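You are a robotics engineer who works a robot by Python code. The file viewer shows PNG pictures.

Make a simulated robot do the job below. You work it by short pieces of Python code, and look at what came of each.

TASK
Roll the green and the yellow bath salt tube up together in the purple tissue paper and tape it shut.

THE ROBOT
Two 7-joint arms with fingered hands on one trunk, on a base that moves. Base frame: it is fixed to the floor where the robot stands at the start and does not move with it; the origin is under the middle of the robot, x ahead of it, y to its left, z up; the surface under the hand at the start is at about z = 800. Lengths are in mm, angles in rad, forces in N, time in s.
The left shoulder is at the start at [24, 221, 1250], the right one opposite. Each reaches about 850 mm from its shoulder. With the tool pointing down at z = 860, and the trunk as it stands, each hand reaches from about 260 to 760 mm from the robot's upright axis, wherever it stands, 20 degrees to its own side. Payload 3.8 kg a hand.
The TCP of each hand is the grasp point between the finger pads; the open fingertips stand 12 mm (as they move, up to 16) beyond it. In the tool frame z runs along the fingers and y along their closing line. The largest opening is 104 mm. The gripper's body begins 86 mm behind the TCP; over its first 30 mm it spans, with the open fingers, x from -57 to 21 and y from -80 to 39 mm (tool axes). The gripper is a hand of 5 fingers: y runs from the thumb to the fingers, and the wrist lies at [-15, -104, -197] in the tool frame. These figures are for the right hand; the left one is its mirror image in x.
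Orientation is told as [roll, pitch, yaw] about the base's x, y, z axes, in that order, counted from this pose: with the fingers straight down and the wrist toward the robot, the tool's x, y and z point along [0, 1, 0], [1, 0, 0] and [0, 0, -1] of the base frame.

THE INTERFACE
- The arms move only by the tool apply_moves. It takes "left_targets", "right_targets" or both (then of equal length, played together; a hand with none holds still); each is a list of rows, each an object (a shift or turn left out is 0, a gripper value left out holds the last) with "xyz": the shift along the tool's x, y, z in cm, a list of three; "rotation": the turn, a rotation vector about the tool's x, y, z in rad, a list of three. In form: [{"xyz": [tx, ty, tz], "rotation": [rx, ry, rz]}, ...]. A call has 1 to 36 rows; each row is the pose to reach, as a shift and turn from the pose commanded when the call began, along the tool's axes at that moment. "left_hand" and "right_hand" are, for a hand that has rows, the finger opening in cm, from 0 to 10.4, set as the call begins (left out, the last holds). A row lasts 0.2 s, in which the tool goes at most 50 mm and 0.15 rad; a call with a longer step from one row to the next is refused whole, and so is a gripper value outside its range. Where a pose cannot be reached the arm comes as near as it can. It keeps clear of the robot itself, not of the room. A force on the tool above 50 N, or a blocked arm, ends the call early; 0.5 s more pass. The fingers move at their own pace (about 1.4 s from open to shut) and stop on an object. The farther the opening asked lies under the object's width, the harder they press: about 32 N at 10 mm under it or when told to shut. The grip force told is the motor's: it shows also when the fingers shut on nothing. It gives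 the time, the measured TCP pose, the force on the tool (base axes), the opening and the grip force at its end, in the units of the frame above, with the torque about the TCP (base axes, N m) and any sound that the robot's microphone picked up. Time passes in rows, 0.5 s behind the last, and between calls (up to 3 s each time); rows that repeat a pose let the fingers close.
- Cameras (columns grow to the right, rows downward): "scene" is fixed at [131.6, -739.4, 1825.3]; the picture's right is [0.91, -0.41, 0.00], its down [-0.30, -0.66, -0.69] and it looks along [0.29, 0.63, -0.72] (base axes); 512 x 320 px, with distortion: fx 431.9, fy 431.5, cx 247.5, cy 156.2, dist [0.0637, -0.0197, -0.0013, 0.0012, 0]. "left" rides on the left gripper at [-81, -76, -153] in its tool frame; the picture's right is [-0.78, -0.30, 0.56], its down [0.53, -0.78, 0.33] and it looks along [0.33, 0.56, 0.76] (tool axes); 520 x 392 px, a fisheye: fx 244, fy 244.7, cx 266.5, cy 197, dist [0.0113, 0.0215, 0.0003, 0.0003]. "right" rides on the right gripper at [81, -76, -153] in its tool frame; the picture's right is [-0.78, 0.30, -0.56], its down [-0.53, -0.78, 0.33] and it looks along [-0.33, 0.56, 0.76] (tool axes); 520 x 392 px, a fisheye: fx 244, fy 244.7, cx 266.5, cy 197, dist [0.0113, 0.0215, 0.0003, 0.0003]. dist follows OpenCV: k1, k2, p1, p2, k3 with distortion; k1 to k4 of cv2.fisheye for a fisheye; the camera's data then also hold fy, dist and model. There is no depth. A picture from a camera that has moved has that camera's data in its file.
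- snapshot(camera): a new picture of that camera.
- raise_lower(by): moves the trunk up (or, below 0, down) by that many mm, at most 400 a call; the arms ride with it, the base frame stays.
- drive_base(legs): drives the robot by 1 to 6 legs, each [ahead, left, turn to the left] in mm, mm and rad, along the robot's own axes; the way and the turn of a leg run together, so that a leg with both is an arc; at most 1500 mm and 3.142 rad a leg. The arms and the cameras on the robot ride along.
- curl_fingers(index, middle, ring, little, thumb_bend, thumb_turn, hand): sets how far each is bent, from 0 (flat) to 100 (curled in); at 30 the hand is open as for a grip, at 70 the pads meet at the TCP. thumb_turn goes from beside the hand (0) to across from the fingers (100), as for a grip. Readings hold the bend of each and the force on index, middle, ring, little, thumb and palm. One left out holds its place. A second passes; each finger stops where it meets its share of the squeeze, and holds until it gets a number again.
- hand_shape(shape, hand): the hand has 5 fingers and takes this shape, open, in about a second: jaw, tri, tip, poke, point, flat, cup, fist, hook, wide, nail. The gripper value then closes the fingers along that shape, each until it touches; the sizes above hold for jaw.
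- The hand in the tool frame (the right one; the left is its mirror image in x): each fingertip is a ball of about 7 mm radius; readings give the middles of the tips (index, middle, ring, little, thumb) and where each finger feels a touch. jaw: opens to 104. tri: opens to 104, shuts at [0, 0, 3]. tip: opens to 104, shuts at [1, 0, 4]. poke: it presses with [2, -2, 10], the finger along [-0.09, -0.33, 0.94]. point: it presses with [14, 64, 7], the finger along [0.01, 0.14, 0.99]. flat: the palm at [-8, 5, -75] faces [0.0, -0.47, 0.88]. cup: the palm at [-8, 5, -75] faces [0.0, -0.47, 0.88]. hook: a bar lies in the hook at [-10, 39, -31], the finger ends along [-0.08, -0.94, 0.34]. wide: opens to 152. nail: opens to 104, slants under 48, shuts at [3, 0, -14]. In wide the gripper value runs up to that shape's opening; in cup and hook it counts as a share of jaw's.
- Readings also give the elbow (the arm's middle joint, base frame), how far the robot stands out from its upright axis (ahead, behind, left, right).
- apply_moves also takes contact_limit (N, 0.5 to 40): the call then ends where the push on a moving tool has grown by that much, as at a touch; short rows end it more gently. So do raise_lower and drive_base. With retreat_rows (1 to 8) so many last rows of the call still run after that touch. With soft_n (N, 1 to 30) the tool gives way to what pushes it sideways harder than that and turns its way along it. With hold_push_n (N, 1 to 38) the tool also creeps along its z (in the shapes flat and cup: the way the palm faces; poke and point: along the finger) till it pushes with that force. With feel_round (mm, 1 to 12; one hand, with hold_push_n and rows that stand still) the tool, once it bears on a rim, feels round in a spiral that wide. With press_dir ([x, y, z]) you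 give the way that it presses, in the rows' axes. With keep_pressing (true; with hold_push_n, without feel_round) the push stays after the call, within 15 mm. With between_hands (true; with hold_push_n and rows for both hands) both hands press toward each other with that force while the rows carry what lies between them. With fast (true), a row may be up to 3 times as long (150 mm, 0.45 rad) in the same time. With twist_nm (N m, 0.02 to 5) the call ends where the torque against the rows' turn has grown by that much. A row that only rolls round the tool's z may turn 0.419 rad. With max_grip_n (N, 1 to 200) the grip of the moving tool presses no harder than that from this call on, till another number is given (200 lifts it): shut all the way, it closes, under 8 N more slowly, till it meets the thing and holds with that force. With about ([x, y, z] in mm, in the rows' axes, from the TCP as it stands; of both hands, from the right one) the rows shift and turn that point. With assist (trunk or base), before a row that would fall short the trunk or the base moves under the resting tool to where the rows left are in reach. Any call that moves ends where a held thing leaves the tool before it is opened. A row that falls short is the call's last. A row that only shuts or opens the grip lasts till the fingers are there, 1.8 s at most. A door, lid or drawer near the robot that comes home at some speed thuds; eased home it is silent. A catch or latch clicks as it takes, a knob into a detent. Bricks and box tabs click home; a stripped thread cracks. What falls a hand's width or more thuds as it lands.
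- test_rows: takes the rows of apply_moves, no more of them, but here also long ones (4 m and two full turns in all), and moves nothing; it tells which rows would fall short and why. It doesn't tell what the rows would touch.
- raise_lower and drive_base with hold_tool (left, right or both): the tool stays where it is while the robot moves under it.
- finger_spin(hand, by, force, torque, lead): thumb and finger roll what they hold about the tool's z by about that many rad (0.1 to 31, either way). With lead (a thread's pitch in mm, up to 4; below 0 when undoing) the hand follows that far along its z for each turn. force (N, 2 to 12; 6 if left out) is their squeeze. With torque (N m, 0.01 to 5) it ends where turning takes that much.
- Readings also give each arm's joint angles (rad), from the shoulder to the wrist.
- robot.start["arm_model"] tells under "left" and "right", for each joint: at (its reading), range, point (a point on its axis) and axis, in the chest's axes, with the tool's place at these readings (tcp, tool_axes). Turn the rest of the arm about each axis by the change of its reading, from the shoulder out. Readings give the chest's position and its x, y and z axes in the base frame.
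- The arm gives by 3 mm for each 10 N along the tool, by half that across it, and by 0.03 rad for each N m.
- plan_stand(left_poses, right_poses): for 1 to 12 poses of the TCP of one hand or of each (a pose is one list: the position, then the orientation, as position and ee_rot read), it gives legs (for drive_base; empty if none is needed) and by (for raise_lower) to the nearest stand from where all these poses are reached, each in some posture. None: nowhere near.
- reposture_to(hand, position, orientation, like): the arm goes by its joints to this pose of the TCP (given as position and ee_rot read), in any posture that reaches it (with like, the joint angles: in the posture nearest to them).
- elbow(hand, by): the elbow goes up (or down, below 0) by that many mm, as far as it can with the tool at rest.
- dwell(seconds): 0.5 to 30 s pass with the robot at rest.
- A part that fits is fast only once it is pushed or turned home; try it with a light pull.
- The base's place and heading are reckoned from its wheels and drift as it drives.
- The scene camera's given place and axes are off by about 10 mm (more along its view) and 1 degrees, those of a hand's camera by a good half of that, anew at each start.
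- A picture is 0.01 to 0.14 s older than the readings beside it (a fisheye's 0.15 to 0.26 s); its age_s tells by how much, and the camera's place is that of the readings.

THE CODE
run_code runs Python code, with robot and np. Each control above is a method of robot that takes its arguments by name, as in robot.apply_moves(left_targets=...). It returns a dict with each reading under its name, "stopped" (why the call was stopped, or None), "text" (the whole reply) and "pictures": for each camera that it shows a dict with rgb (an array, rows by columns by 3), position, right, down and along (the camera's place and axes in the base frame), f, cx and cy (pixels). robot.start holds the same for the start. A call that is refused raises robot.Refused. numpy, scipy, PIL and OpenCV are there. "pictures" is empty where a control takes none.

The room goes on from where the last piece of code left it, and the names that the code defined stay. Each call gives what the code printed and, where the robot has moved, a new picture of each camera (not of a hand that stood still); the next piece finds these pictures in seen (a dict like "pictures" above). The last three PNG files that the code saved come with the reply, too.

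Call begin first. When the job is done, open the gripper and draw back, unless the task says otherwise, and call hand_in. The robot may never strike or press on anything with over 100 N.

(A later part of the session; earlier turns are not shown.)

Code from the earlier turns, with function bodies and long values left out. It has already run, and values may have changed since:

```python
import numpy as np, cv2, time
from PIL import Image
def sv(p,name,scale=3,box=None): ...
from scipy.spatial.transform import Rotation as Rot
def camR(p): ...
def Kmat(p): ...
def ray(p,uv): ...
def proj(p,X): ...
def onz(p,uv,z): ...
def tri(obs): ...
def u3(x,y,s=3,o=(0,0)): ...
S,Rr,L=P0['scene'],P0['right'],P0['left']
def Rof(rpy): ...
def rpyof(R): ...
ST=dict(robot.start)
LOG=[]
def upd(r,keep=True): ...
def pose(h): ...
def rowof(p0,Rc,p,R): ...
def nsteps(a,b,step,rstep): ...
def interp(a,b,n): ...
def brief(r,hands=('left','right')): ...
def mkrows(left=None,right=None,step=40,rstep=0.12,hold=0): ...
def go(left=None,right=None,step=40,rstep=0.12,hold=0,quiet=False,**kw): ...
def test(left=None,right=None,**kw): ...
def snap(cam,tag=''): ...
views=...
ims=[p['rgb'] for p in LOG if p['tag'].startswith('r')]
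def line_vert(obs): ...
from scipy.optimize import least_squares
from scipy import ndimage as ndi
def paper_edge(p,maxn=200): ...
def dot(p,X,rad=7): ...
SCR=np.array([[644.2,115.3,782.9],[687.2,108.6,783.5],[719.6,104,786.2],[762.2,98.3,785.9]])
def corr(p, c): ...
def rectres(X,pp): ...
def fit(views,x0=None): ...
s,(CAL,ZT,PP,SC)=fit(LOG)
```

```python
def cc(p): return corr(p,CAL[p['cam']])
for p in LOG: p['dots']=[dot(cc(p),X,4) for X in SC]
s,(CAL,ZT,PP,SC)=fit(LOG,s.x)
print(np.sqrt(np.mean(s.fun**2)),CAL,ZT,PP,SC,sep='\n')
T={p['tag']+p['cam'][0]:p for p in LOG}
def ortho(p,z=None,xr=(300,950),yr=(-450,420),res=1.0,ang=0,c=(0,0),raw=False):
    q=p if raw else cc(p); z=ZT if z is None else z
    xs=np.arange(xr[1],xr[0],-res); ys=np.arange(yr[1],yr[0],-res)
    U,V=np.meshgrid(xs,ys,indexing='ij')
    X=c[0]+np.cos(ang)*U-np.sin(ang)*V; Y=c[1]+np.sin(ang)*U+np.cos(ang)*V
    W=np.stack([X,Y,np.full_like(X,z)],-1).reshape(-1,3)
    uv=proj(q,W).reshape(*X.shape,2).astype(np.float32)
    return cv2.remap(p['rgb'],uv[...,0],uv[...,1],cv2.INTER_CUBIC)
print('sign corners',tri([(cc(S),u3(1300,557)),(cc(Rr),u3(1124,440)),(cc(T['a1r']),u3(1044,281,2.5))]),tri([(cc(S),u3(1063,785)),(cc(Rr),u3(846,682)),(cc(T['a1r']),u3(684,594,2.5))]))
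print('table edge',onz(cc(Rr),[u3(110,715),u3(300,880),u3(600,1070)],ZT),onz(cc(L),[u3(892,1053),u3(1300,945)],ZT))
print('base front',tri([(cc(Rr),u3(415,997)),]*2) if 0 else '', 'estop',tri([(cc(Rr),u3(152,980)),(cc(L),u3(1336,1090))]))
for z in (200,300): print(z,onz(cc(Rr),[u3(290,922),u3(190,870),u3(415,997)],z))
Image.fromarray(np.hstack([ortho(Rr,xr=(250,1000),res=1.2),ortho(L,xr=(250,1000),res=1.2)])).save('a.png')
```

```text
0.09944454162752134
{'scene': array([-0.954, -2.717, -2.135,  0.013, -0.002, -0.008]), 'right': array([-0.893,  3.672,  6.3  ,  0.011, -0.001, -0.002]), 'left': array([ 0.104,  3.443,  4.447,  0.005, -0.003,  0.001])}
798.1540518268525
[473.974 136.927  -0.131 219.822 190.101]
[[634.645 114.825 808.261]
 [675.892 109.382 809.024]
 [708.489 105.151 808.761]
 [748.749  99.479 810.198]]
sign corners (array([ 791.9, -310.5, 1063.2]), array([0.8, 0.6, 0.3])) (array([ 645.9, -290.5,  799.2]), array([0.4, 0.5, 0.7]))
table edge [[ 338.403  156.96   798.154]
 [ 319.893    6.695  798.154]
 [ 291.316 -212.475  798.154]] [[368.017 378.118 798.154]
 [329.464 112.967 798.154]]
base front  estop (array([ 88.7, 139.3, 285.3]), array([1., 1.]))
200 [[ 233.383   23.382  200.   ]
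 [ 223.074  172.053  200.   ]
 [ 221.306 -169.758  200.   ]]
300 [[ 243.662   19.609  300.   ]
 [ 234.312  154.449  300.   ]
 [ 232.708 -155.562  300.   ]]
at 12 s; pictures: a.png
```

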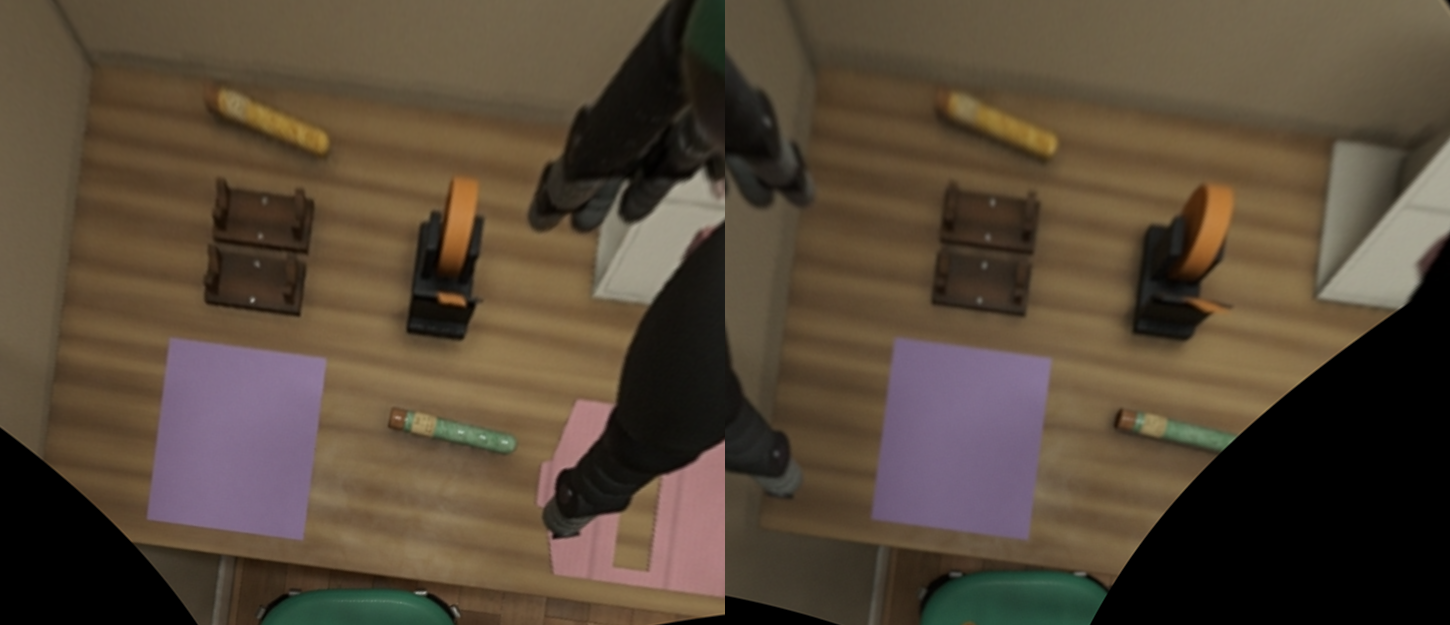

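```python
TF=dict(c=np.array([473.97,136.93]),a=-0.131,z=798.2)
def W(u,v,h=0):
    a=TF['a']; return np.array([TF['c'][0]+np.cos(a)*u-np.sin(a)*v,TF['c'][1]+np.sin(a)*u+np.cos(a)*v,TF['z']+h])
def toT(X):
    X=np.array(X,float); a=TF['a']; d=X[...,:2]-TF['c']
    return np.stack([np.cos(a)*d[...,0]+np.sin(a)*d[...,1],-np.sin(a)*d[...,0]+np.cos(a)*d[...,1],X[...,2]-TF['z']],-1)
def orthoT(p,h,ur,vr,res=0.5,grid=20):
    im=ortho(p,TF['z']+h,ur,vr,res,TF['a'],TF['c']).copy()
    if grid:
        for u in range(int(np.ceil(ur[0]/grid))*grid,int(ur[1])+1,grid):
            y=int(round((ur[1]-u)/res)); cv2.line(im,(0,y),(8,y),(255,255,255),1); cv2.putText(im,str(u),(10,y+4),0,0.35,(255,255,255),1)
            for v in range(int(np.ceil(vr[0]/grid))*grid,int(vr[1])+1,grid):
                x=int(round((vr[1]-v)/res)); cv2.circle(im,(x,y),1,(0,255,255),-1)
        for v in range(int(np.ceil(vr[0]/grid))*grid,int(vr[1])+1,grid):
            x=int(round((vr[1]-v)/res)); cv2.putText(im,str(v),(x-12,10),0,0.35,(255,255,255),1)
    return im
a=np.vstack([orthoT(T[k],11,(10,90),(-360,-160),0.3) for k in('a1r','r3r','r4r')])
b=np.vstack([orthoT(T[k],11,(335,415),(-100,100),0.3) for k in('a1r','r1r','r2r')])
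Image.fromarray(np.hstack([a,b])).save('a.png')
def crop(p,X,half,scale):
    uv=proj(cc(p),X)[0]; x0,y0=int(uv[0])-half,int(uv[1])-half
    M=np.array([[1/scale,0,x0+0.5/scale-0.5],[0,1/scale,y0+0.5/scale-0.5]])
    im=cv2.warpAffine(p['rgb'],M,(2*half*scale,2*half*scale),flags=cv2.INTER_CUBIC|cv2.WARP_INVERSE_MAP)
    return im,(x0,y0)
Xd=np.array([600,-115,860]); ims=[];offs=[]
for k in('a1r','r2r','r3r','r4r','starts','startl'):
    im,o=crop(T[k],Xd,45,5); ims.append(im); offs.append(o)
print(offs)
Image.fromarray(np.vstack([np.hstack(ims[:3]),np.hstack(ims[3:])])).save('b.png')
```

```text
[(134, 141), (111, 282), (54, 211), (125, 108), (263, 160), (407, 65)]
at 12 s; pictures: a.png, b.png
```

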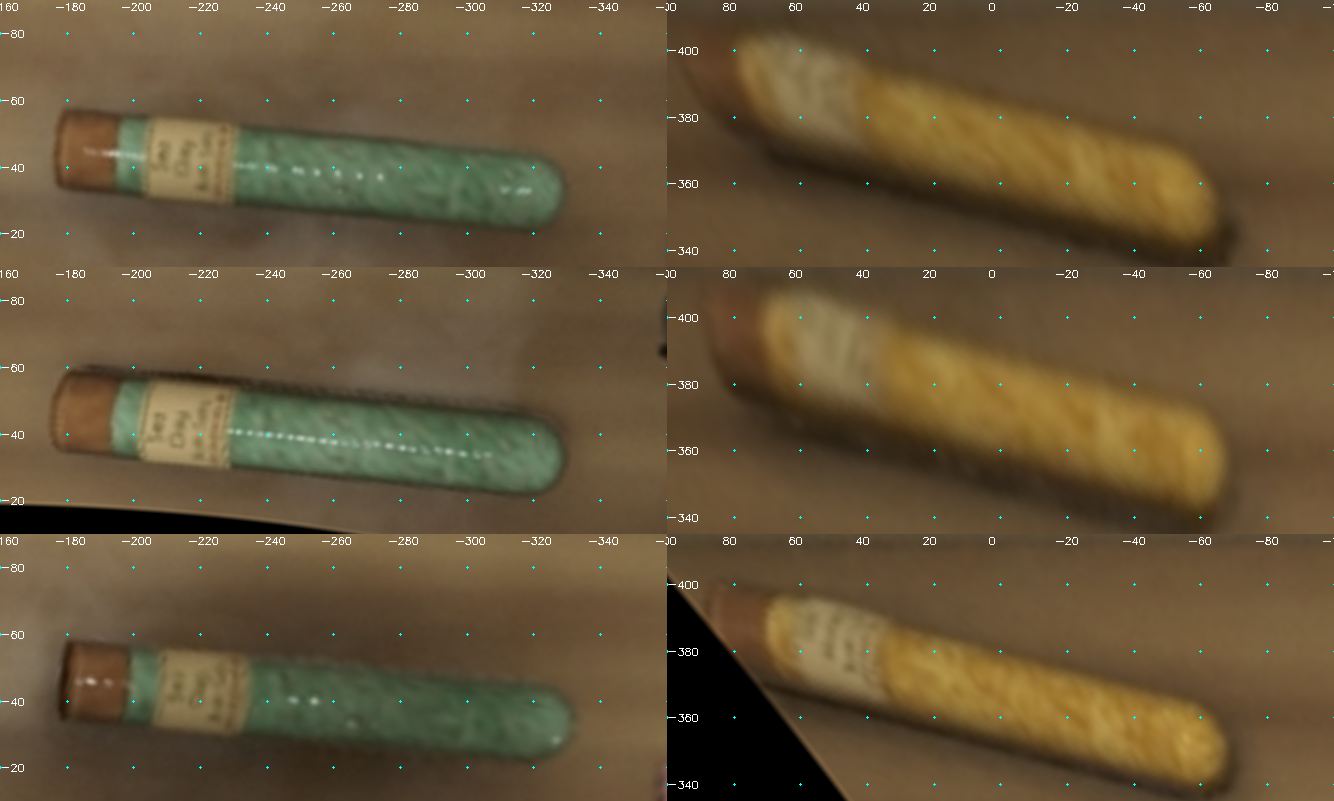

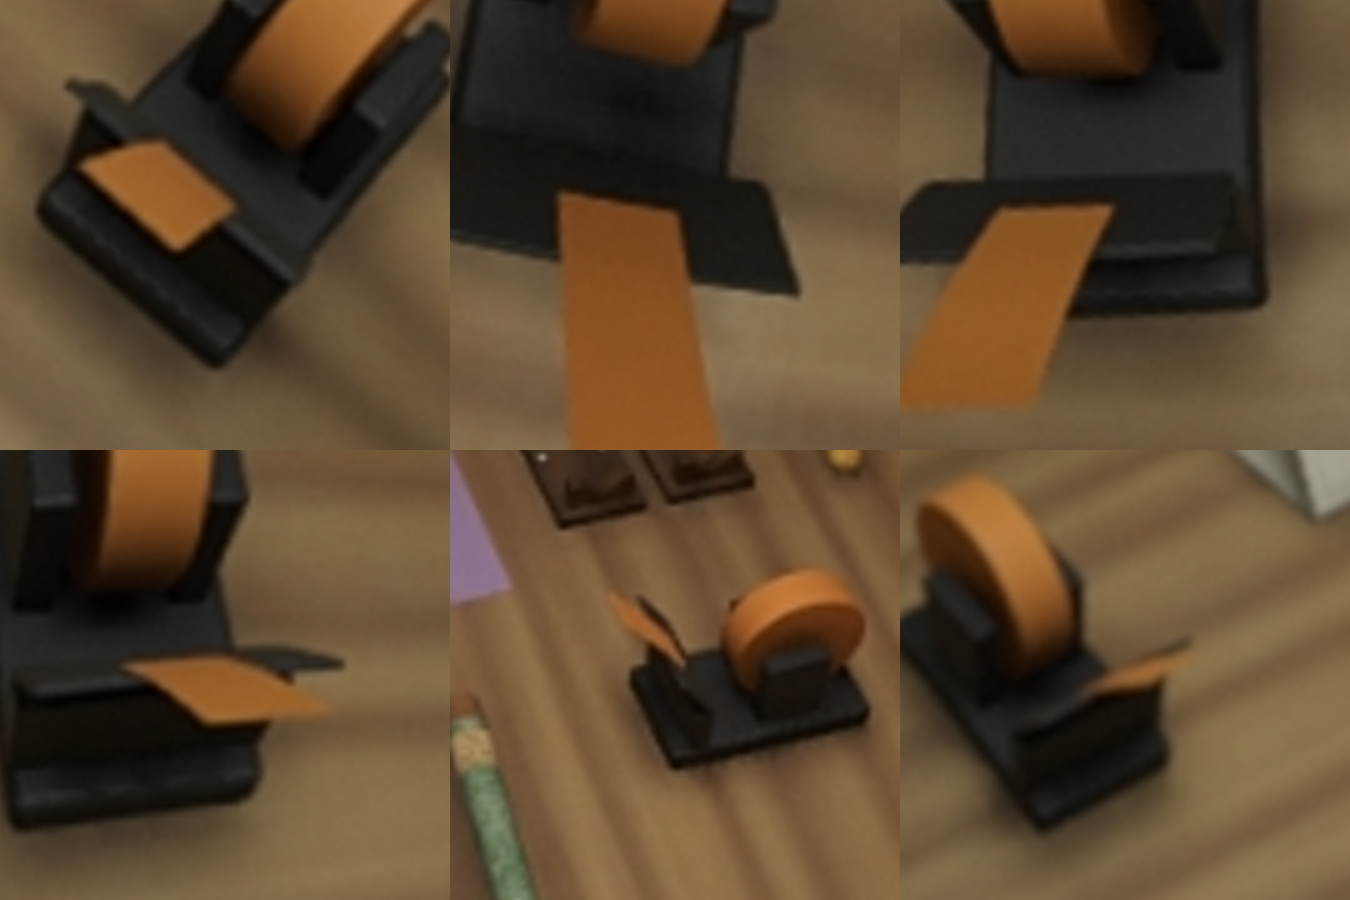

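```python
def o(k,x,y,i): return (cc(T[k]),u3(x,y,5,offs[i]))
TP={}
TP['rootL']=tri([o('a1r',160,141,0),o('r2r',109,191,1),o('r3r',100,210,2),o('r4r',126,215,3)])
TP['rootR']=tri([o('a1r',236,208,0),o('r2r',228,211,1),o('r3r',214,206,2),o('r4r',225,207,3)])
TP['tipL']=tri([o('a1r',79,165,0),o('r4r',205,274,3),o('starts',159,141,4)])
TP['tipR']=tri([o('a1r',178,252,0),o('r3r',137,405,2),o('r4r',330,261,3)])
TP['ledgeR']=tri([o('a1r',296,283,0),o('r2r',351,296,1),o('r3r',316,253,2),o('r4r',346,214,3)])
for k,v in TP.items(): print(k,v,toT(v[0]))
Ry=Rof([0,-0.3,-0.131-0.26])
print(robot.plan_stand(left_poses=[list(W(372,8,12))+[0,-0.3,-0.39],list(W(372,8,100))+[0,-0.3,-0.39]])['text'])
print(robot.plan_stand(left_poses=[list(W(372,8,12))+[0,-0.,-0.39],list(W(372,8,100))+[0,-0.,-0.39]])['text'])
print(W(372,8,12))
```

```text
rootL (array([606.2, -89.6, 866.1]), array([0.7, 0.3, 0.5, 0.7])) [ 160.688 -207.316   67.9  ]
rootR (array([ 603.4, -113.5,  865.5]), array([0.7, 0.3, 0.4, 0.5])) [ 161.034 -231.377   67.3  ]
tipL (array([565.4, -83.6, 918. ]), array([1.6, 0.3, 0.6])) [ 119.453 -206.697  119.8  ]
tipR (array([ 561.2, -107.6,  918. ]), array([0.9, 0.4, 1.1])) [ 118.424 -231.04   119.8  ]
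ledgeR (array([ 587.3, -133.9,  881.4]), array([0.8, 0.1, 0.7, 0.6])) [ 147.736 -253.706   83.2  ]
legs: [[150.0, 0.0, 0.0]]
by: -200.0
legs: [[225.0, 0.0, 0.0]]
by: -200.0
[843.828  96.269 810.2  ]
at 12 s; pictures: scene
```

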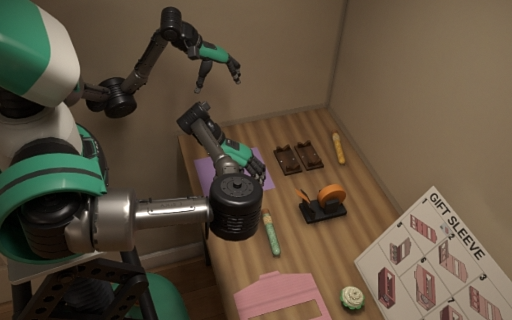

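```python
r=go(right=([400,-130,1060],[0,0,0]),hold=1)
r=upd(robot.drive_base(legs=[[0,-70,0],[0,0,-0.131]])); brief(r)
print(ST['robot x, y, heading'],ST['stands out'],ST['left_elbow'],ST['chest position'])
print(toT(ST['left_elbow']))
```

```text
R [ 401.  -127.5 1061.4] [ 0.001  0.006 -0.002] F [0.2, -0.5, 1.0] w 103.7 g 0.0 ff [0.1, 0.1, 0.0, 0.1, 0.1, 0.1]
   right joints allow a turn about the tool's z of : [5.236, -0.873]
L [ 483.7   63.9 1111.2] [ 0.001  0.    -0.129] F [0.3, -1.0, 0.7] w 103.7 g 0.0 ff [0.0, 0.0, 0.0, 0.0, 0.0, 0.0]
R [ 379.1 -249.7 1060.7] [ 0.004  0.004 -0.128] F [0.4, -0.1, 0.7] w 103.7 g 0.0 ff [0.0, 0.1, 0.0, 0.0, 0.0, 0.0]
[2.4, -73.2, -0.132] [538.0, 334.0, 406.0, 515.0] [242.4, 238.3, 1047.2] [-16.7, -68.0, 1252.8]
[-242.827   70.252  249.   ]
at 15 s; pictures: scene, right, left
```

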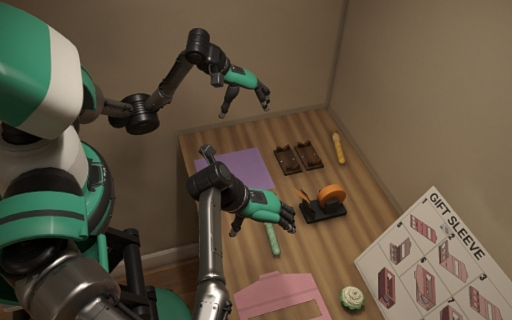

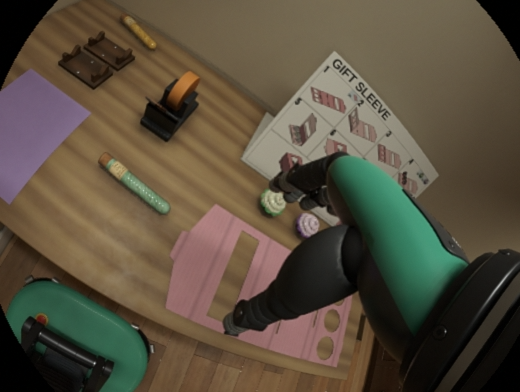

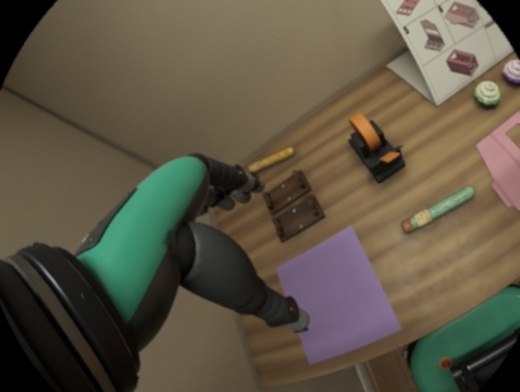

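```python
tgt=([430,-300,1000],[0,0.7,-0.131])
r=test(right=tgt)
if 'every row is in reach' in r['text']:
    r=go(right=tgt,hold=2); p=snap('right','body'); sv(p,'a.png',2)
```

```text
every row is in reach
right fingertips at the last pose, as now bent (base frame): [[473.0, -300.0, 961.0], [471.0, -316.0, 960.0], [471.0, -334.0, 963.0], [480.0, -350.0, 979.0], [384.0, -294.0, 1037.0]]
R [ 429.7 -299.9 1000.3] [-0.003  0.699 -0.129] F [-0.1, -1.1, 0.3] w 103.7 g 0.0 ff [0.1, 0.1, 0.0, 0.1, 0.0, 0.1]
   left_mean force : [-0.14, -0.07, 0.29]
   right_mean force : [0.15, -0.49, -0.31]
   right joints allow a turn about the tool's z of : [1.571, -0.524]
at 17 s; pictures: scene, right, a.png
```

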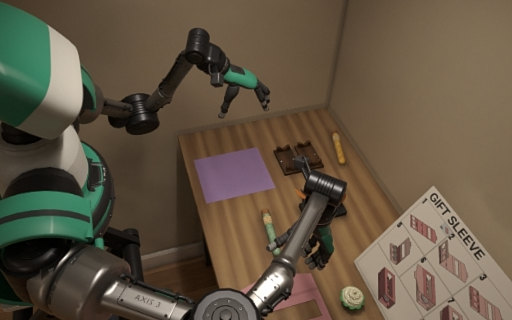

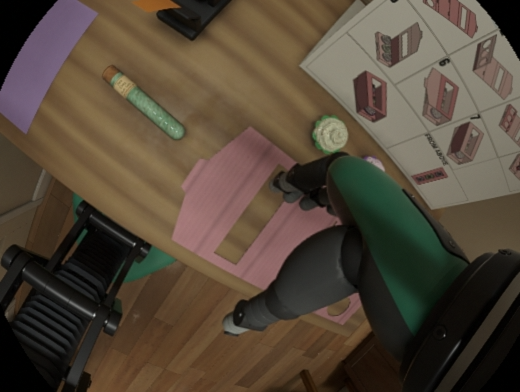

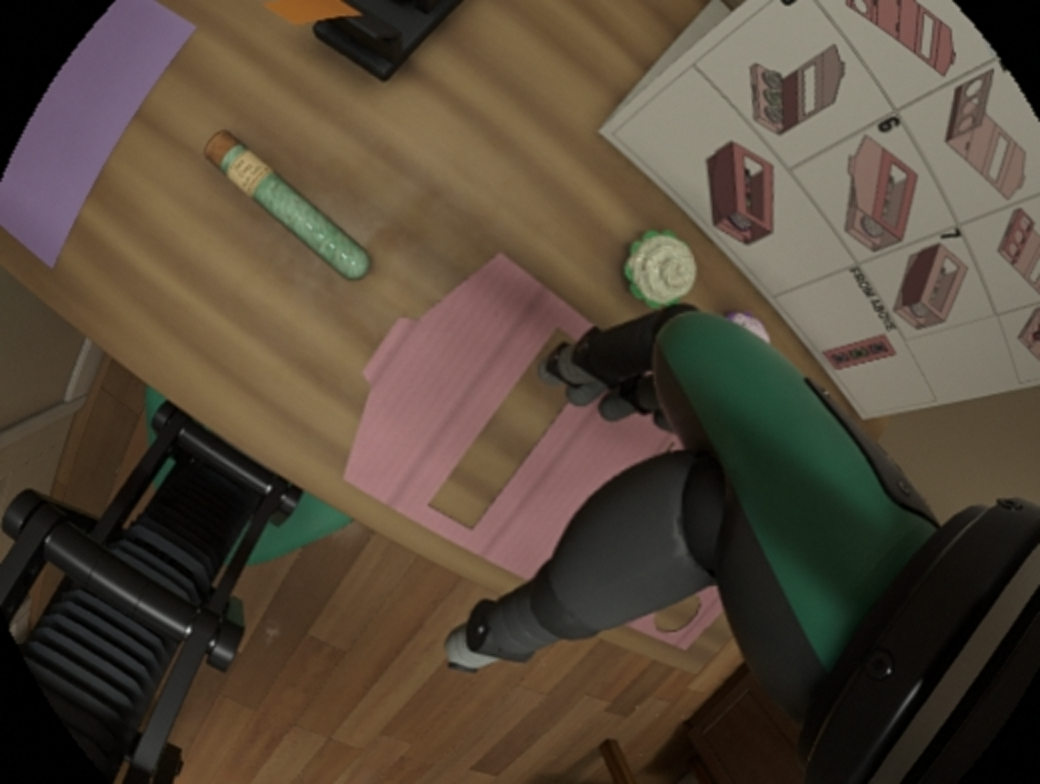

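```python
r=go(right=([370,-260,1040],[0,0,-0.131]),hold=1)
def RT(roll=0,pitch=0,yaw=0): return Rof([roll,pitch,TF['a']+yaw])
def reach(**kw):
    t=robot.test_rows(**mkrows(step=1e4,rstep=10,**kw))['text']
    return 'ok' if 'every row is in reach' in t else t.split('\n')[0][:260]
for d in (100,130,160):
    for pit in (-0.1,-0.22):
        print(d,pit,reach(left=[(W(372-d,8,110),RT(0,pit,-0.26)),(W(372-d,8,12),RT(0,pit,-0.26))]))
```

```text
R [ 372.1 -260.2 1040.5] [ 0.005  0.005 -0.139] F [-0.3, -0.1, -0.3] w 103.7 g 0.1 ff [0.0, 0.2, 0.0, 0.0, 0.1, 0.0]
   right joints allow a turn about the tool's z of : [5.236, -0.873]
100 -0.1 left hand would fall short: row 2 (row 2: the arm is stretched; short by 36.0 mm and 0.0 rad; the last pose is in reach with the trunk moved by -100.0 mm; with assist the robot looks for a place from which the rows are in reach)
100 -0.22 left hand would fall short: row 2 (row 2: the arm is stretched; short by 5.0 mm and 0.0 rad; the last pose is in reach with the trunk moved by -100.0 mm; with assist the robot looks for a place from which the rows are in reach)
130 -0.1 ok
130 -0.22 ok
160 -0.1 ok
160 -0.22 ok
at 19 s; pictures: scene, right
```

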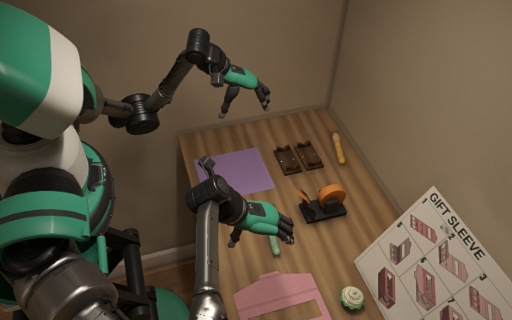

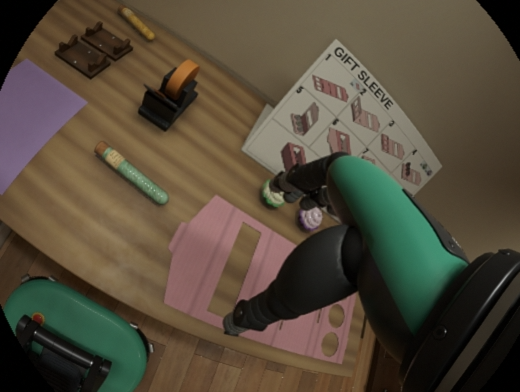

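```python
TF0={k:np.copy(v) for k,v in TF.items()}
n0=len(LOG)
r=upd(robot.drive_base(legs=[[120,0,0]])); brief(r); print(ST['robot x, y, heading'])
if not r['stopped']:
    r=upd(robot.raise_lower(by=-50)); brief(r); print(ST['chest position'],ST['chest axes'],ST['trunk travel left (down, up)'])
    snap('right','s1a')
    views=[(W(150,20,200),RT(0,0,0)),(W(120,-40,190),RT(0,0,0.4)),(W(250,60,170),RT(0.1,-0.1,0.2)),(W(372,30,130),RT(0,-0.15,-0.26))]
    for i,v in enumerate(views):
        t=reach(left=v)
        if t!='ok': print(i,t); continue
        r=go(left=v,hold=3,quiet=True)
        if r['stopped']: print(r['stopped']); break
        p=snap('left','l%d'%i); print(i,toT(ST['left_position']),ST['left_ee_rot'],toT(ST['left_elbow']))
    ims=[p['rgb'] for p in LOG[n0+1:]]
    Image.fromarray(np.hstack(ims[:3])).save('a.png')
```

```text
L [ 599.8   48.7 1112.8] [ 0.001 -0.002 -0.129] F [-0.8, -0.5, 0.9] w 103.7 g 0.1 ff [0.0, 0.0, 0.1, 0.0, 0.0, 0.0]
R [ 488.3 -275.6 1040.8] [ 0.002 -0.001 -0.135] F [-0.6, 0.3, 0.1] w 103.7 g 0.0 ff [0.1, 0.1, 0.1, 0.0, 0.1, 0.1]
[122.3, -88.0, -0.13]
L [ 600.6   48.2 1063.3] [ 0.001 -0.002 -0.129] F [0.0, -0.1, -1.2] w 103.7 g 0.1 ff [0.0, 0.1, 0.0, 0.1, 0.1, 0.0]
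R [ 488.9 -275.9  990.4] [ 0.002 -0.001 -0.135] F [-0.1, -0.1, -0.1] w 103.7 g 0.1 ff [0.0, 0.0, 0.0, 0.1, 0.1, 0.0]
[112.9, -86.1, 1202.6] [[0.9877, -0.1285, -0.0887], [0.129, 0.9916, 0.0], [0.0879, -0.0114, 0.9961]] [-274.0, 182.0]
0 [150.608  21.528 197.9  ] [0.001, 0.0, -0.129] [-195.197  150.462  203.8  ]
1 [120.445 -40.443 190.9  ] [0.002, 0.001, 0.268] [-170.729  110.213  186.7  ]
2 [249.455  60.574 169.   ] [0.101, -0.098, 0.072] [-150.312  134.387  214.7  ]
3 [370.16   26.348 128.1  ] [0.002, -0.157, -0.39] [-78.105  87.013 241.4  ]
at 29 s; pictures: scene, right, left, a.png
```

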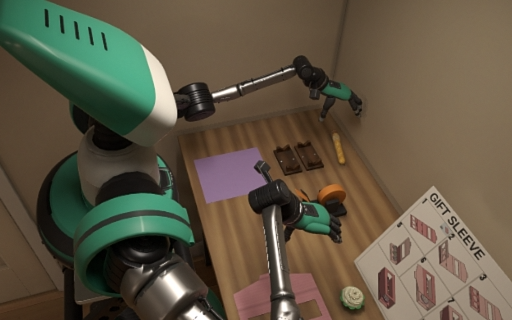

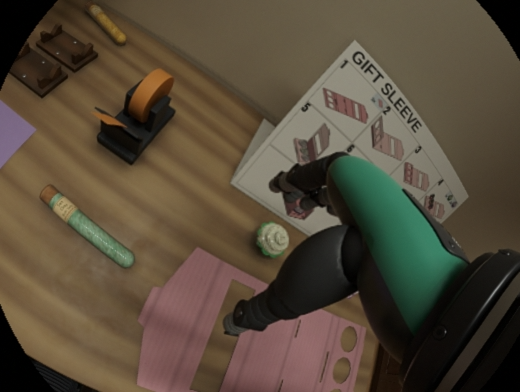

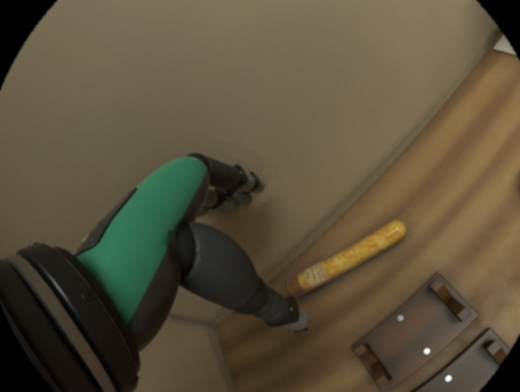

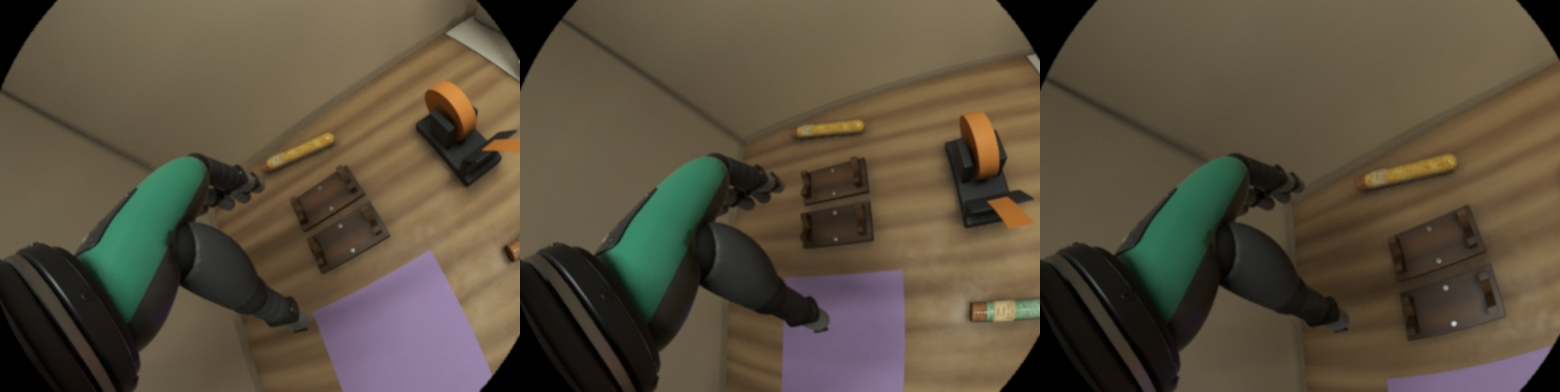

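```python
print(ST['left_contact_force'],ST['left_finger forces'])
r=go(left=(W(355,26,128),RT(0,-0.15,-0.26)),hold=3,left_hand=4.6)
snap('left','l4')
for p in LOG[:n0]: p['stand']=0
LOG[:]=[p for p in LOG if p['tag']!='body']; n0=[p['tag'] for p in LOG].index('s1a')
for p in LOG[n0:]: p['stand']=1
def shiftcam(q,d):
    # d: dx,dy,dheading of true base frame against the reckoned one
    Rz=Rot.from_rotvec([0,0,d[2]]).as_matrix(); q=dict(q)
    q['position']=Rz@(q['position']-[470,0,0])+[470+d[0],d[1],0]
    for k in('right','down','along'): q[k]=Rz@q[k]
    return q
DR={0:np.zeros(3),1:np.zeros(3)}
def cc(p):
    q=corr(p,CAL[p['cam']])
    return q if p['cam']=='scene' else shiftcam(q,DR[p['stand']])
def fit2(views,x0):
    k6=np.array([1,1,1,.001,.001,.001])
    def un(x): return {'scene':x[0:6]*k6,'right':x[6:12]*k6,'left':x[12:18]*k6},x[18],x[19:24],x[24:36].reshape(4,3),x[36:39]*[1,1,.001]
    def res(x):
        C,zt,pp,sc,d1=un(x); R=[]
        for p in views:
            q=corr(p,C[p['cam']])
            if p['stand']==1 and p['cam']!='scene': q=shiftcam(q,d1)
            if len(p['edge']):
                X=onz(q,p['edge'],zt); dist=np.linalg.norm(X-q['position'],axis=1)
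                R.append(rectres(X,pp)/dist*p['f']*0.35)
            for i,d in enumerate(p['dots']):
                if d is not None: R.append((proj(q,sc[i])[0]-d)*1.0)
        R.append(x[0:6]/[10,10,15,15,15,15]*.5); R.append(x[6:12]/[4,4,6,9,9,9]*.5); R.append(x[12:18]/[4,4,6,9,9,9]*.5)
        return np.concatenate(R)
    s=least_squares(res,x0,loss='soft_l1',f_scale=0.5); return s,un(s.x)
x=np.r_[s.x,0,0,0]
for it in range(2):
    for p in LOG[n0:]: p['edge']=paper_edge(p); p['dots']=[dot(cc(p),X,6 if it==0 else 3) for X in SC]
    s2,(CAL,ZT,PP,SC,DR[1])=fit2(LOG,x); x=s2.x
print(np.sqrt(np.mean(s2.fun**2)),CAL,ZT,PP,SC,DR,sep='\n')
for p in LOG[n0:]: print(p['tag'],len(p['edge']),[None if d is None else np.round(proj(cc(p),X)[0]-d,1).tolist() for d,X in zip(p['dots'],SC)])
```

```text
[-10.3, 2.3, 0.0] [0.0, 4.6, 3.5, 1.7, 0.0, 0.1]
L [831.5 116.7 928.5] [ 0.001 -0.148 -0.398] F [1.0, -1.2, -0.9] w 51.2 g 0.0 ff [0.0, 0.1, 0.1, 0.0, 0.1, 0.0]
   left_mean force : [-0.36, -0.19, 0.22]
   right_mean force : [-0.01, -0.06, -0.13]
   left joints allow a turn about the tool's z of : [0.873, -1.92]
0.12802716558509813
{'scene': array([-0.663, -2.962, -3.347,  0.014, -0.001, -0.007]), 'right': array([ 3.044,  2.003,  3.144,  0.009, -0.002,  0.002]), 'left': array([-4.745,  0.176, -0.239,  0.007,  0.   ,  0.004])}
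802.6187904135246
[475.128 136.786  -0.135 220.564 190.89 ]
[[636.842 114.061 811.989]
 [678.184 108.335 812.783]
 [710.377 103.802 812.961]
 [751.028  98.106 814.248]]
{0: array([0., 0., 0.]), 1: array([ 0.196,  0.34 , -0.   ])}
s1a 54 [[0.5, -0.0], [0.2, 0.5], [0.5, 0.2], [0.0, 0.2]]
l0 155 [[0.2, -0.0], [0.5, -0.3], [0.3, -0.2], [0.6, -0.3]]
l1 145 [[-0.8, -0.0], [-0.9, -0.2], [-0.8, -0.1], [-1.0, -0.2]]
l2 164 [[0.1, 0.3], [-0.1, -0.2], [-0.2, -0.3], [0.1, -0.0]]
l3 0 [None, [-0.4, 0.3], [-0.3, 0.4], [-0.5, 0.5]]
l4 0 [None, [0.7, 0.1], [0.7, 0.1], [0.4, -0.2]]
at 30 s; pictures: scene, left
```

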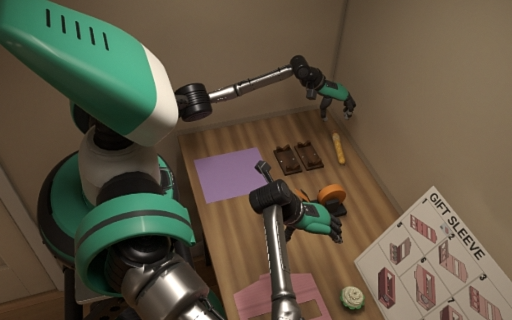

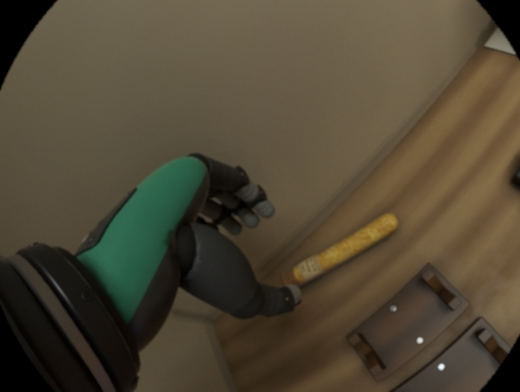

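```python
LOG[:]=[p for p in LOG if p['tag']!='l3']
def tips(h):
    p,R=pose(h); return p+np.array(ST[h+'_fingertips'])@R.T
r=go(left=[(W(320,-105,110),RT(0,0,0)),(W(320,-105,35),RT(0,0,0))],hold=2)
p0,Rc=pose('left')
r=go(left=(p0-[0,0,35],Rc),step=2,contact_limit=2.0)
print(tips('left'), ST['left_fingertips'])
r=upd(robot.dwell(seconds=0.5)); brief(r,['left']); print(tips('left'))
```

```text
L [776.9  -8.1 832.9] [-0.001  0.001 -0.132] F [0.3, -0.5, -0.1] w 46.7 g 0.0 ff [0.0, 0.1, 0.0, 0.0, 0.0, 0.0]
   left_mean force : [0.63, -0.21, -0.28]
   right_mean force : [-0.06, -0.38, -0.02]
   left joints allow a turn about the tool's z of : [1.222, -1.396]
STOPPED: stopped in row 10 (left hand): the force on the tool changed by as much as was asked; the commanded pose now lies on the row's line, as far along as the tool got
L [777.1  -9.8 819.3] [ 0.001 -0.001 -0.132] F [0.2, -0.4, 1.4] w 46.7 g 0.1 ff [0.0, 0.0, 0.1, 0.9, 0.0, 0.0]
   left_touch : [None, None, None, [45.3, 35.6, -6.2], None]
   left joints allow a turn about the tool's z of : [1.222, -1.396]
   stopped in row 10 (left hand) : the force on the tool changed by as much as was asked; the commanded pose now lies on the row's line, as far along as the tool got
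[[806.477 -19.547 815.325]
 [808.476  -2.966 815.341]
 [810.532  13.301 819.057]
 [814.223  29.04  831.675]
 [746.353  -6.623 816.868]] [[-5.8, 30.4, 4.0], [10.9, 30.2, 4.0], [27.3, 30.1, 0.3], [43.4, 31.7, -12.3], [-0.9, -30.9, 2.4]]
L [775.5  -9.4 819.9] [-0.001 -0.001 -0.132] F [0.2, -0.4, 0.9] w 46.7 g 0.2 ff [0.0, 0.0, 0.3, 0.8, 0.0, 0.0]
   left_mean force : [-0.08, -0.13, 0.93]
   left_touch : [None, None, None, [46.4, 37.2, -6.5], None]
   right_mean force : [-0.25, 0.15, 0.4]
[[804.876 -19.155 815.936]
 [806.875  -2.574 815.919]
 [808.932  13.7   819.603]
 [814.378  28.222 831.991]
 [744.752  -6.228 817.47 ]]
at 35 s; pictures: scene, left
```

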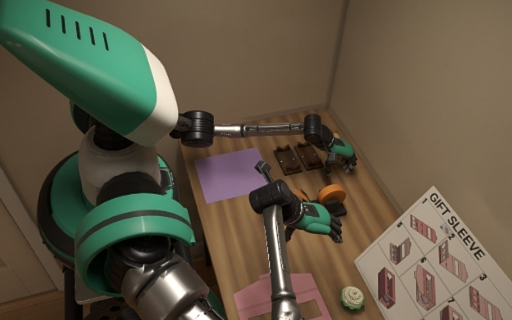

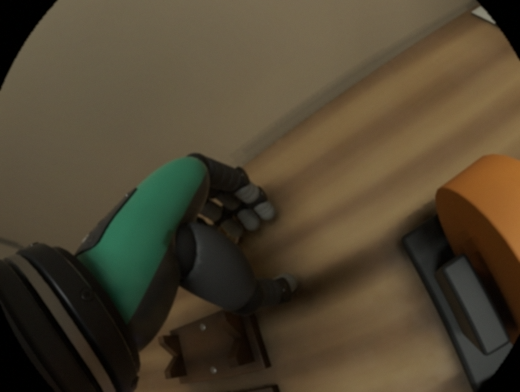

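```python
r=go(left=[(W(320,-105,90),RT(0,0,0)),(W(345,20,110),RT(0,-0.1,-0.26))],hold=3)
p=snap('left','l5'); p['stand']=1
p['edge']=paper_edge(p); p['dots']=[dot(cc(p),X,4) for X in SC]
s2,(CAL,ZT,PP,SC,DR[1])=fit2(LOG,x); x=s2.x
print(np.sqrt(np.mean(s2.fun**2)),CAL,ZT,PP,SC,DR,sep='\n')
TF.update(c=PP[:2].copy(),a=PP[2],z=ZT)
T={p['tag']+p['cam'][0]:p for p in LOG}
b=np.vstack([orthoT(T[k],11,(335,415),(-100,100),0.3) for k in('l5l','l4l','r2r')])
Image.fromarray(b).save('a.png')
```

```text
L [818.9 112.7 906.7] [-0.009 -0.095 -0.383] F [-0.1, 0.1, 0.4] w 46.7 g 0.0 ff [0.0, 0.0, 0.0, 0.0, 0.1, 0.0]
   left_mean force : [-0.09, -0.11, 0.0]
   right_mean force : [-0.18, -0.03, 0.26]
   left joints allow a turn about the tool's z of : [0.873, -1.92]
0.1271393958212144
{'scene': array([-0.68 , -2.939, -3.493,  0.014, -0.   , -0.007]), 'right': array([ 2.831,  2.102,  3.417,  0.009, -0.002,  0.002]), 'left': array([-4.349,  0.334, -0.218,  0.007, -0.001,  0.004])}
802.2563028231119
[475.109 136.745  -0.135 220.571 190.9  ]
[[636.828 114.032 811.632]
 [678.342 108.396 812.182]
 [710.716 103.95  812.204]
 [751.139  98.133 813.77 ]]
{0: array([0., 0., 0.]), 1: array([ 0.211,  0.465, -0.001])}
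at 37 s; pictures: scene, left, a.png
```

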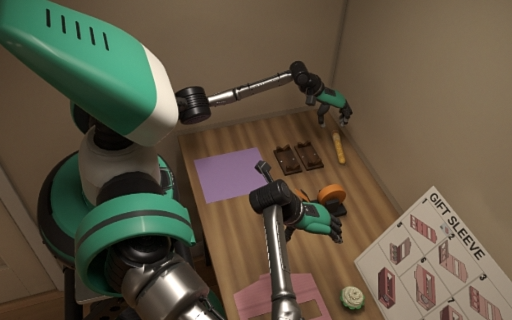

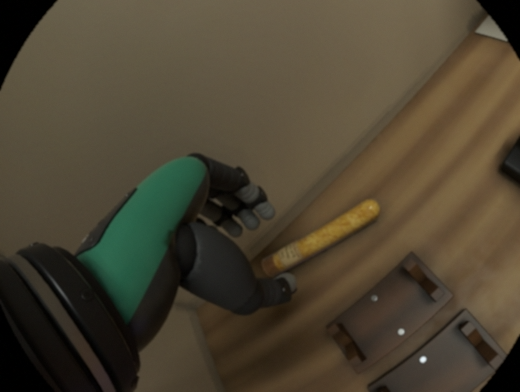

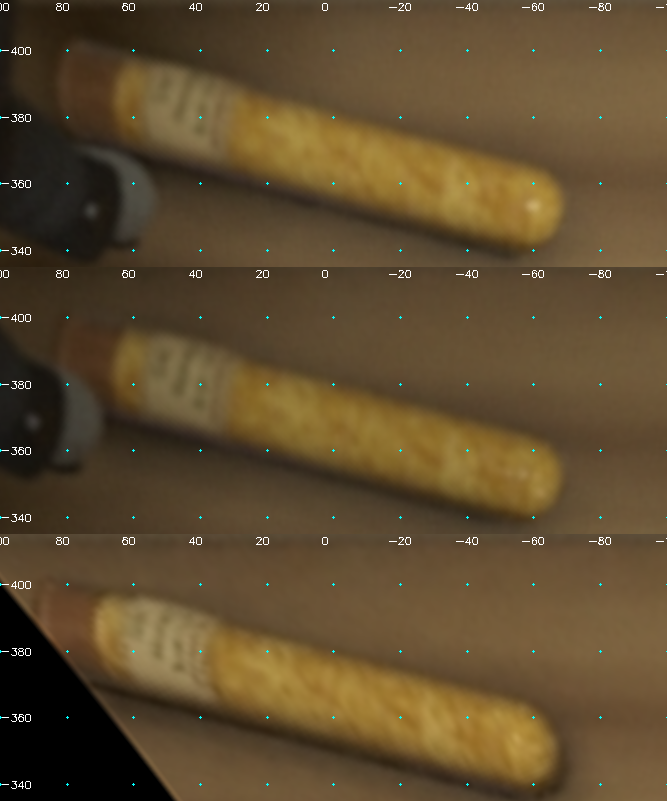

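```python
Ry=RT(0,-0.03,-0.251)
print(reach(left=[(W(369,7,70),Ry),(W(369,7,10),Ry)]))
r=go(left=[(W(369,7,70),Ry),(W(369,7,30),Ry)],step=15,hold=2,left_hand=4.2,contact_limit=4)
print(toT(ST['left_position']))
if not r['stopped']:
    r=go(left=(W(369,7,4),Ry),step=1.5,contact_limit=2.0)
    r=upd(robot.dwell(seconds=0.5)); brief(r,['left']); print(toT(tips('left')),toT(ST['left_position']))
```

```text
ok
L [842.8  94.6 831.1] [ 0.004 -0.029 -0.391] F [-0.5, 0.4, -0.8] w 42.1 g 0.0 ff [0.0, 0.0, 0.0, 0.0, 0.0, 0.1]
   left_mean force : [0.03, 0.04, -0.33]
   right_mean force : [0.29, 0.22, 0.04]
   left joints allow a turn about the tool's z of : [0.349, -1.396]
[370.02    7.641  28.844]
STOPPED: stopped in row 15 (left hand): the force on the tool changed by as much as was asked; the commanded pose now lies on the row's line, as far along as the tool got
L [843.   92.1 812.8] [ 0.004 -0.028 -0.391] F [0.8, 1.3, 1.5] w 42.1 g 0.1 ff [0.1, 0.0, 0.0, 0.1, 1.5, 0.1]
   left_touch : [None, None, None, None, [-3.9, -32.5, 12.2]]
   left joints allow a turn about the tool's z of : [0.349, -1.222]
   stopped in row 15 (left hand) : the force on the tool changed by as much as was asked; the commanded pose now lies on the row's line, as far along as the tool got
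L [842.3  93.2 813.6] [ 0.004 -0.028 -0.391] F [-0.1, -0.8, 2.6] w 40.4 g 0.0 ff [0.0, 0.1, 0.0, 0.1, 2.4, 0.0]
   left_mean force : [-0.34, -0.2, 2.23]
   left_touch : [None, None, None, None, [-3.7, -33.1, 11.9]]
   right_mean force : [0.37, -0.06, 0.04]
[[395.085  -6.648   8.297]
 [399.911   9.766   7.979]
 [404.117  25.184  12.95 ]
 [410.979  39.671  24.901]
 [341.775  13.108   6.635]] [369.713   6.186  11.344]
at 45 s; pictures: scene, left
```

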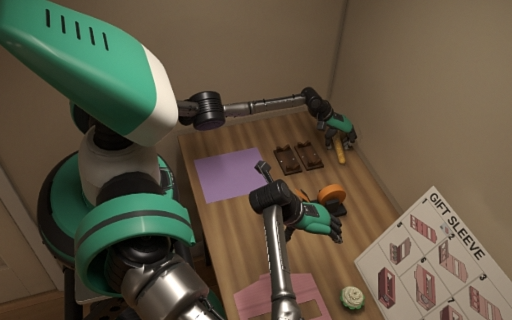

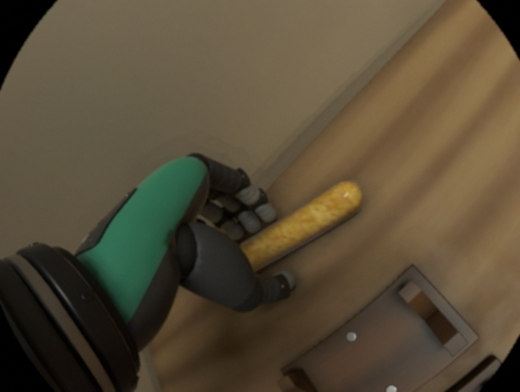

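```python
p0,Rc=pose('left')
r=go(left=(p0+[0,0,2],Rc),hold=1,quiet=True)
p0,Rc=pose('left')
r=go(left=(p0,Rc),hold=6,left_hand=0,max_grip_n=10)
print(ST['left_fingertips'])
r=go(left=(W(362,7,70),Rc),step=12,hold=2)
```

```text
L [842.5  93.6 814.8] [ 0.005 -0.029 -0.391] F [1.0, 0.0, 0.0] w 17.4 g 9.8 ff [5.9, 3.2, 1.6, 0.1, 10.2, 0.1]
   left_mean force : [-0.07, -0.13, 0.13]
   left_touch : [[-7.2, 10.0, 3.1], [11.2, 9.0, 3.2], [27.5, 7.6, 1.1], None, [-0.9, -16.0, 2.2]]
   right_mean force : [0.07, -0.09, 0.15]
   left joints allow a turn about the tool's z of : [0.349, -1.222]
[[-7.1, 14.4, 4.3], [11.1, 14.2, 3.4], [28.1, 12.2, 0.3], [43.0, 10.6, -11.5], [-1.6, -20.6, 2.9]]
L [833.7  95.  873. ] [-0.003 -0.028 -0.389] F [0.2, 0.3, -1.4] w 17.2 g 10.4 ff [5.5, 3.1, 1.8, 0.0, 10.4, 0.1]
   left_mean force : [0.21, -0.07, -0.55]
   left_touch : [[-6.6, 10.4, 3.3], [10.8, 9.0, 3.1], [26.5, 8.6, 1.9], None, [-0.1, -15.7, 2.2]]
   right_mean force : [-0.09, -0.09, 0.36]
   left joints allow a turn about the tool's z of : [0.524, -1.571]
at 50 s; pictures: scene, left
```

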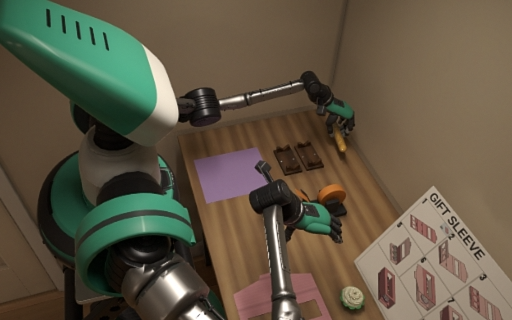

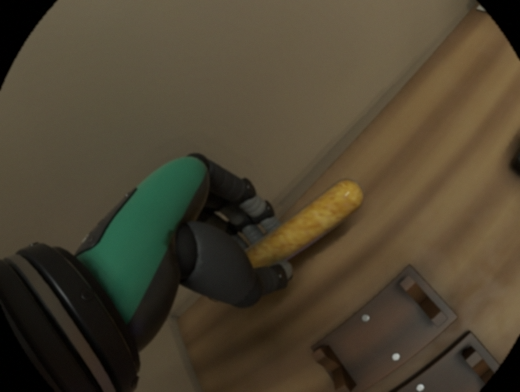

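```python
print(toT(SC))
Rq=RT(0,0,0)
r=go(left=[(W(300,0,80),Rq),(W(187.5,0,70),Rq)],step=20,hold=2)
r=go(left=(W(187.5,0,20),Rq),step=2.5,contact_limit=1.5)
print(toT(ST['left_position']))
```

```text
[[163.305  -0.779   9.376]
 [205.199  -0.786   9.926]
 [237.877  -0.841   9.947]
 [278.715  -1.174  11.514]]
STOPPED: stopped in row 10 (left hand): the held thing left the tool; the commanded pose is now the measured one
L [699.  106.2 875.3] [-0.001 -0.007 -0.133] F [0.1, -0.3, 0.6] w 0.0 g 1.7 ff [0.1, 0.0, 0.1, 0.0, 0.1, 0.0]
   left joints allow a turn about the tool's z of : [2.269, -2.793]
   stopped in row 10 (left hand) : the held thing left the tool; the commanded pose is now the measured one
L [659.8 111.1 822. ] [ 0.001  0.001 -0.133] F [-0.6, -0.2, 0.4] w 0.0 g 9.8 ff [0.0, 0.0, 0.5, 0.1, 0.0, 0.0]
   left_touch : [None, None, [36.8, 16.7, -7.4], None, None]
   left joints allow a turn about the tool's z of : [3.316, -3.316]
[186.462  -0.597  19.744]
at 58 s; pictures: scene, left
```

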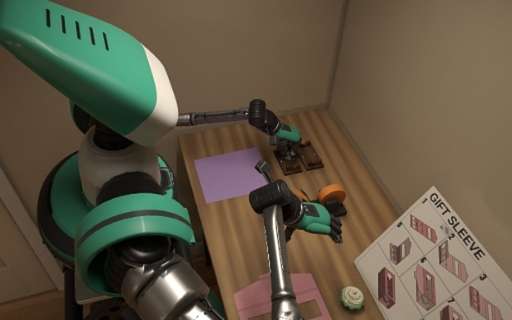

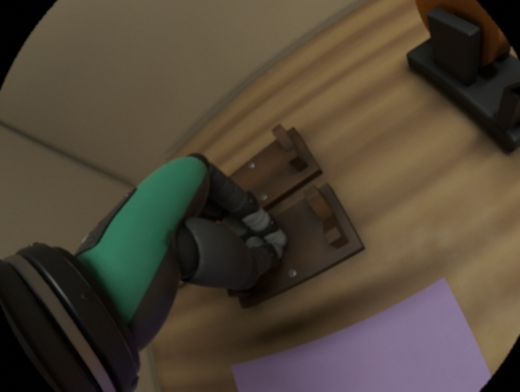

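```python
print(r['text'][-600:])
p0,Rc=pose('left')
r=go(left=(p0+[0,0,170],Rc),step=20,hold=2)
p=snap('left','find'); p['stand']=1; q=snap('scene','find'); q['stand']=1
sv(q,'a.png',4,(160,90,400,260))
```

```text
right_finger forces: [0.1, 0.0, 0.1, 0.0, 0.1, 0.1]
right_fingertips: [[6.3, 57.7, 2.7], [-11.2, 59.4, 3.8], [-28.7, 58.8, 0.3], [-42.7, 56.6, -19.7], [0.4, -59.4, 2.4]]
right_joint angles: [1.3, 1.086, -1.265, 2.471, -2.313, 1.541, -1.81]
right_elbow: [247.9, -572.0, 1153.0]
left joints allow a turn about the tool's z of: [3.316, -3.316]
trunk travel left (down, up): [-275.0, 181.0]
robot x, y, heading: [122.3, -88.0, -0.13]
stands out: [557.0, 376.0, 470.0, 528.0]
chest position: [113.8, -85.9, 1203.8]
chest axes: [[0.9878, -0.1285, -0.0879], [0.129, 0.9916, 0.0], [0.0872, -0.0113, 0.9961]]
L [660.  112.6 992.2] [ 0.001  0.001 -0.133] F [0.7, -0.8, 0.9] w 0.0 g 10.1 ff [0.0, 0.0, 0.0, 0.1, 0.0, 0.0]
   left_mean force : [-0.42, 0.49, 0.41]
   right_mean force : [0.02, 0.29, 0.11]
   left joints allow a turn about the tool's z of : [3.316, -2.443]
at 60 s; pictures: scene, left, a.png
```

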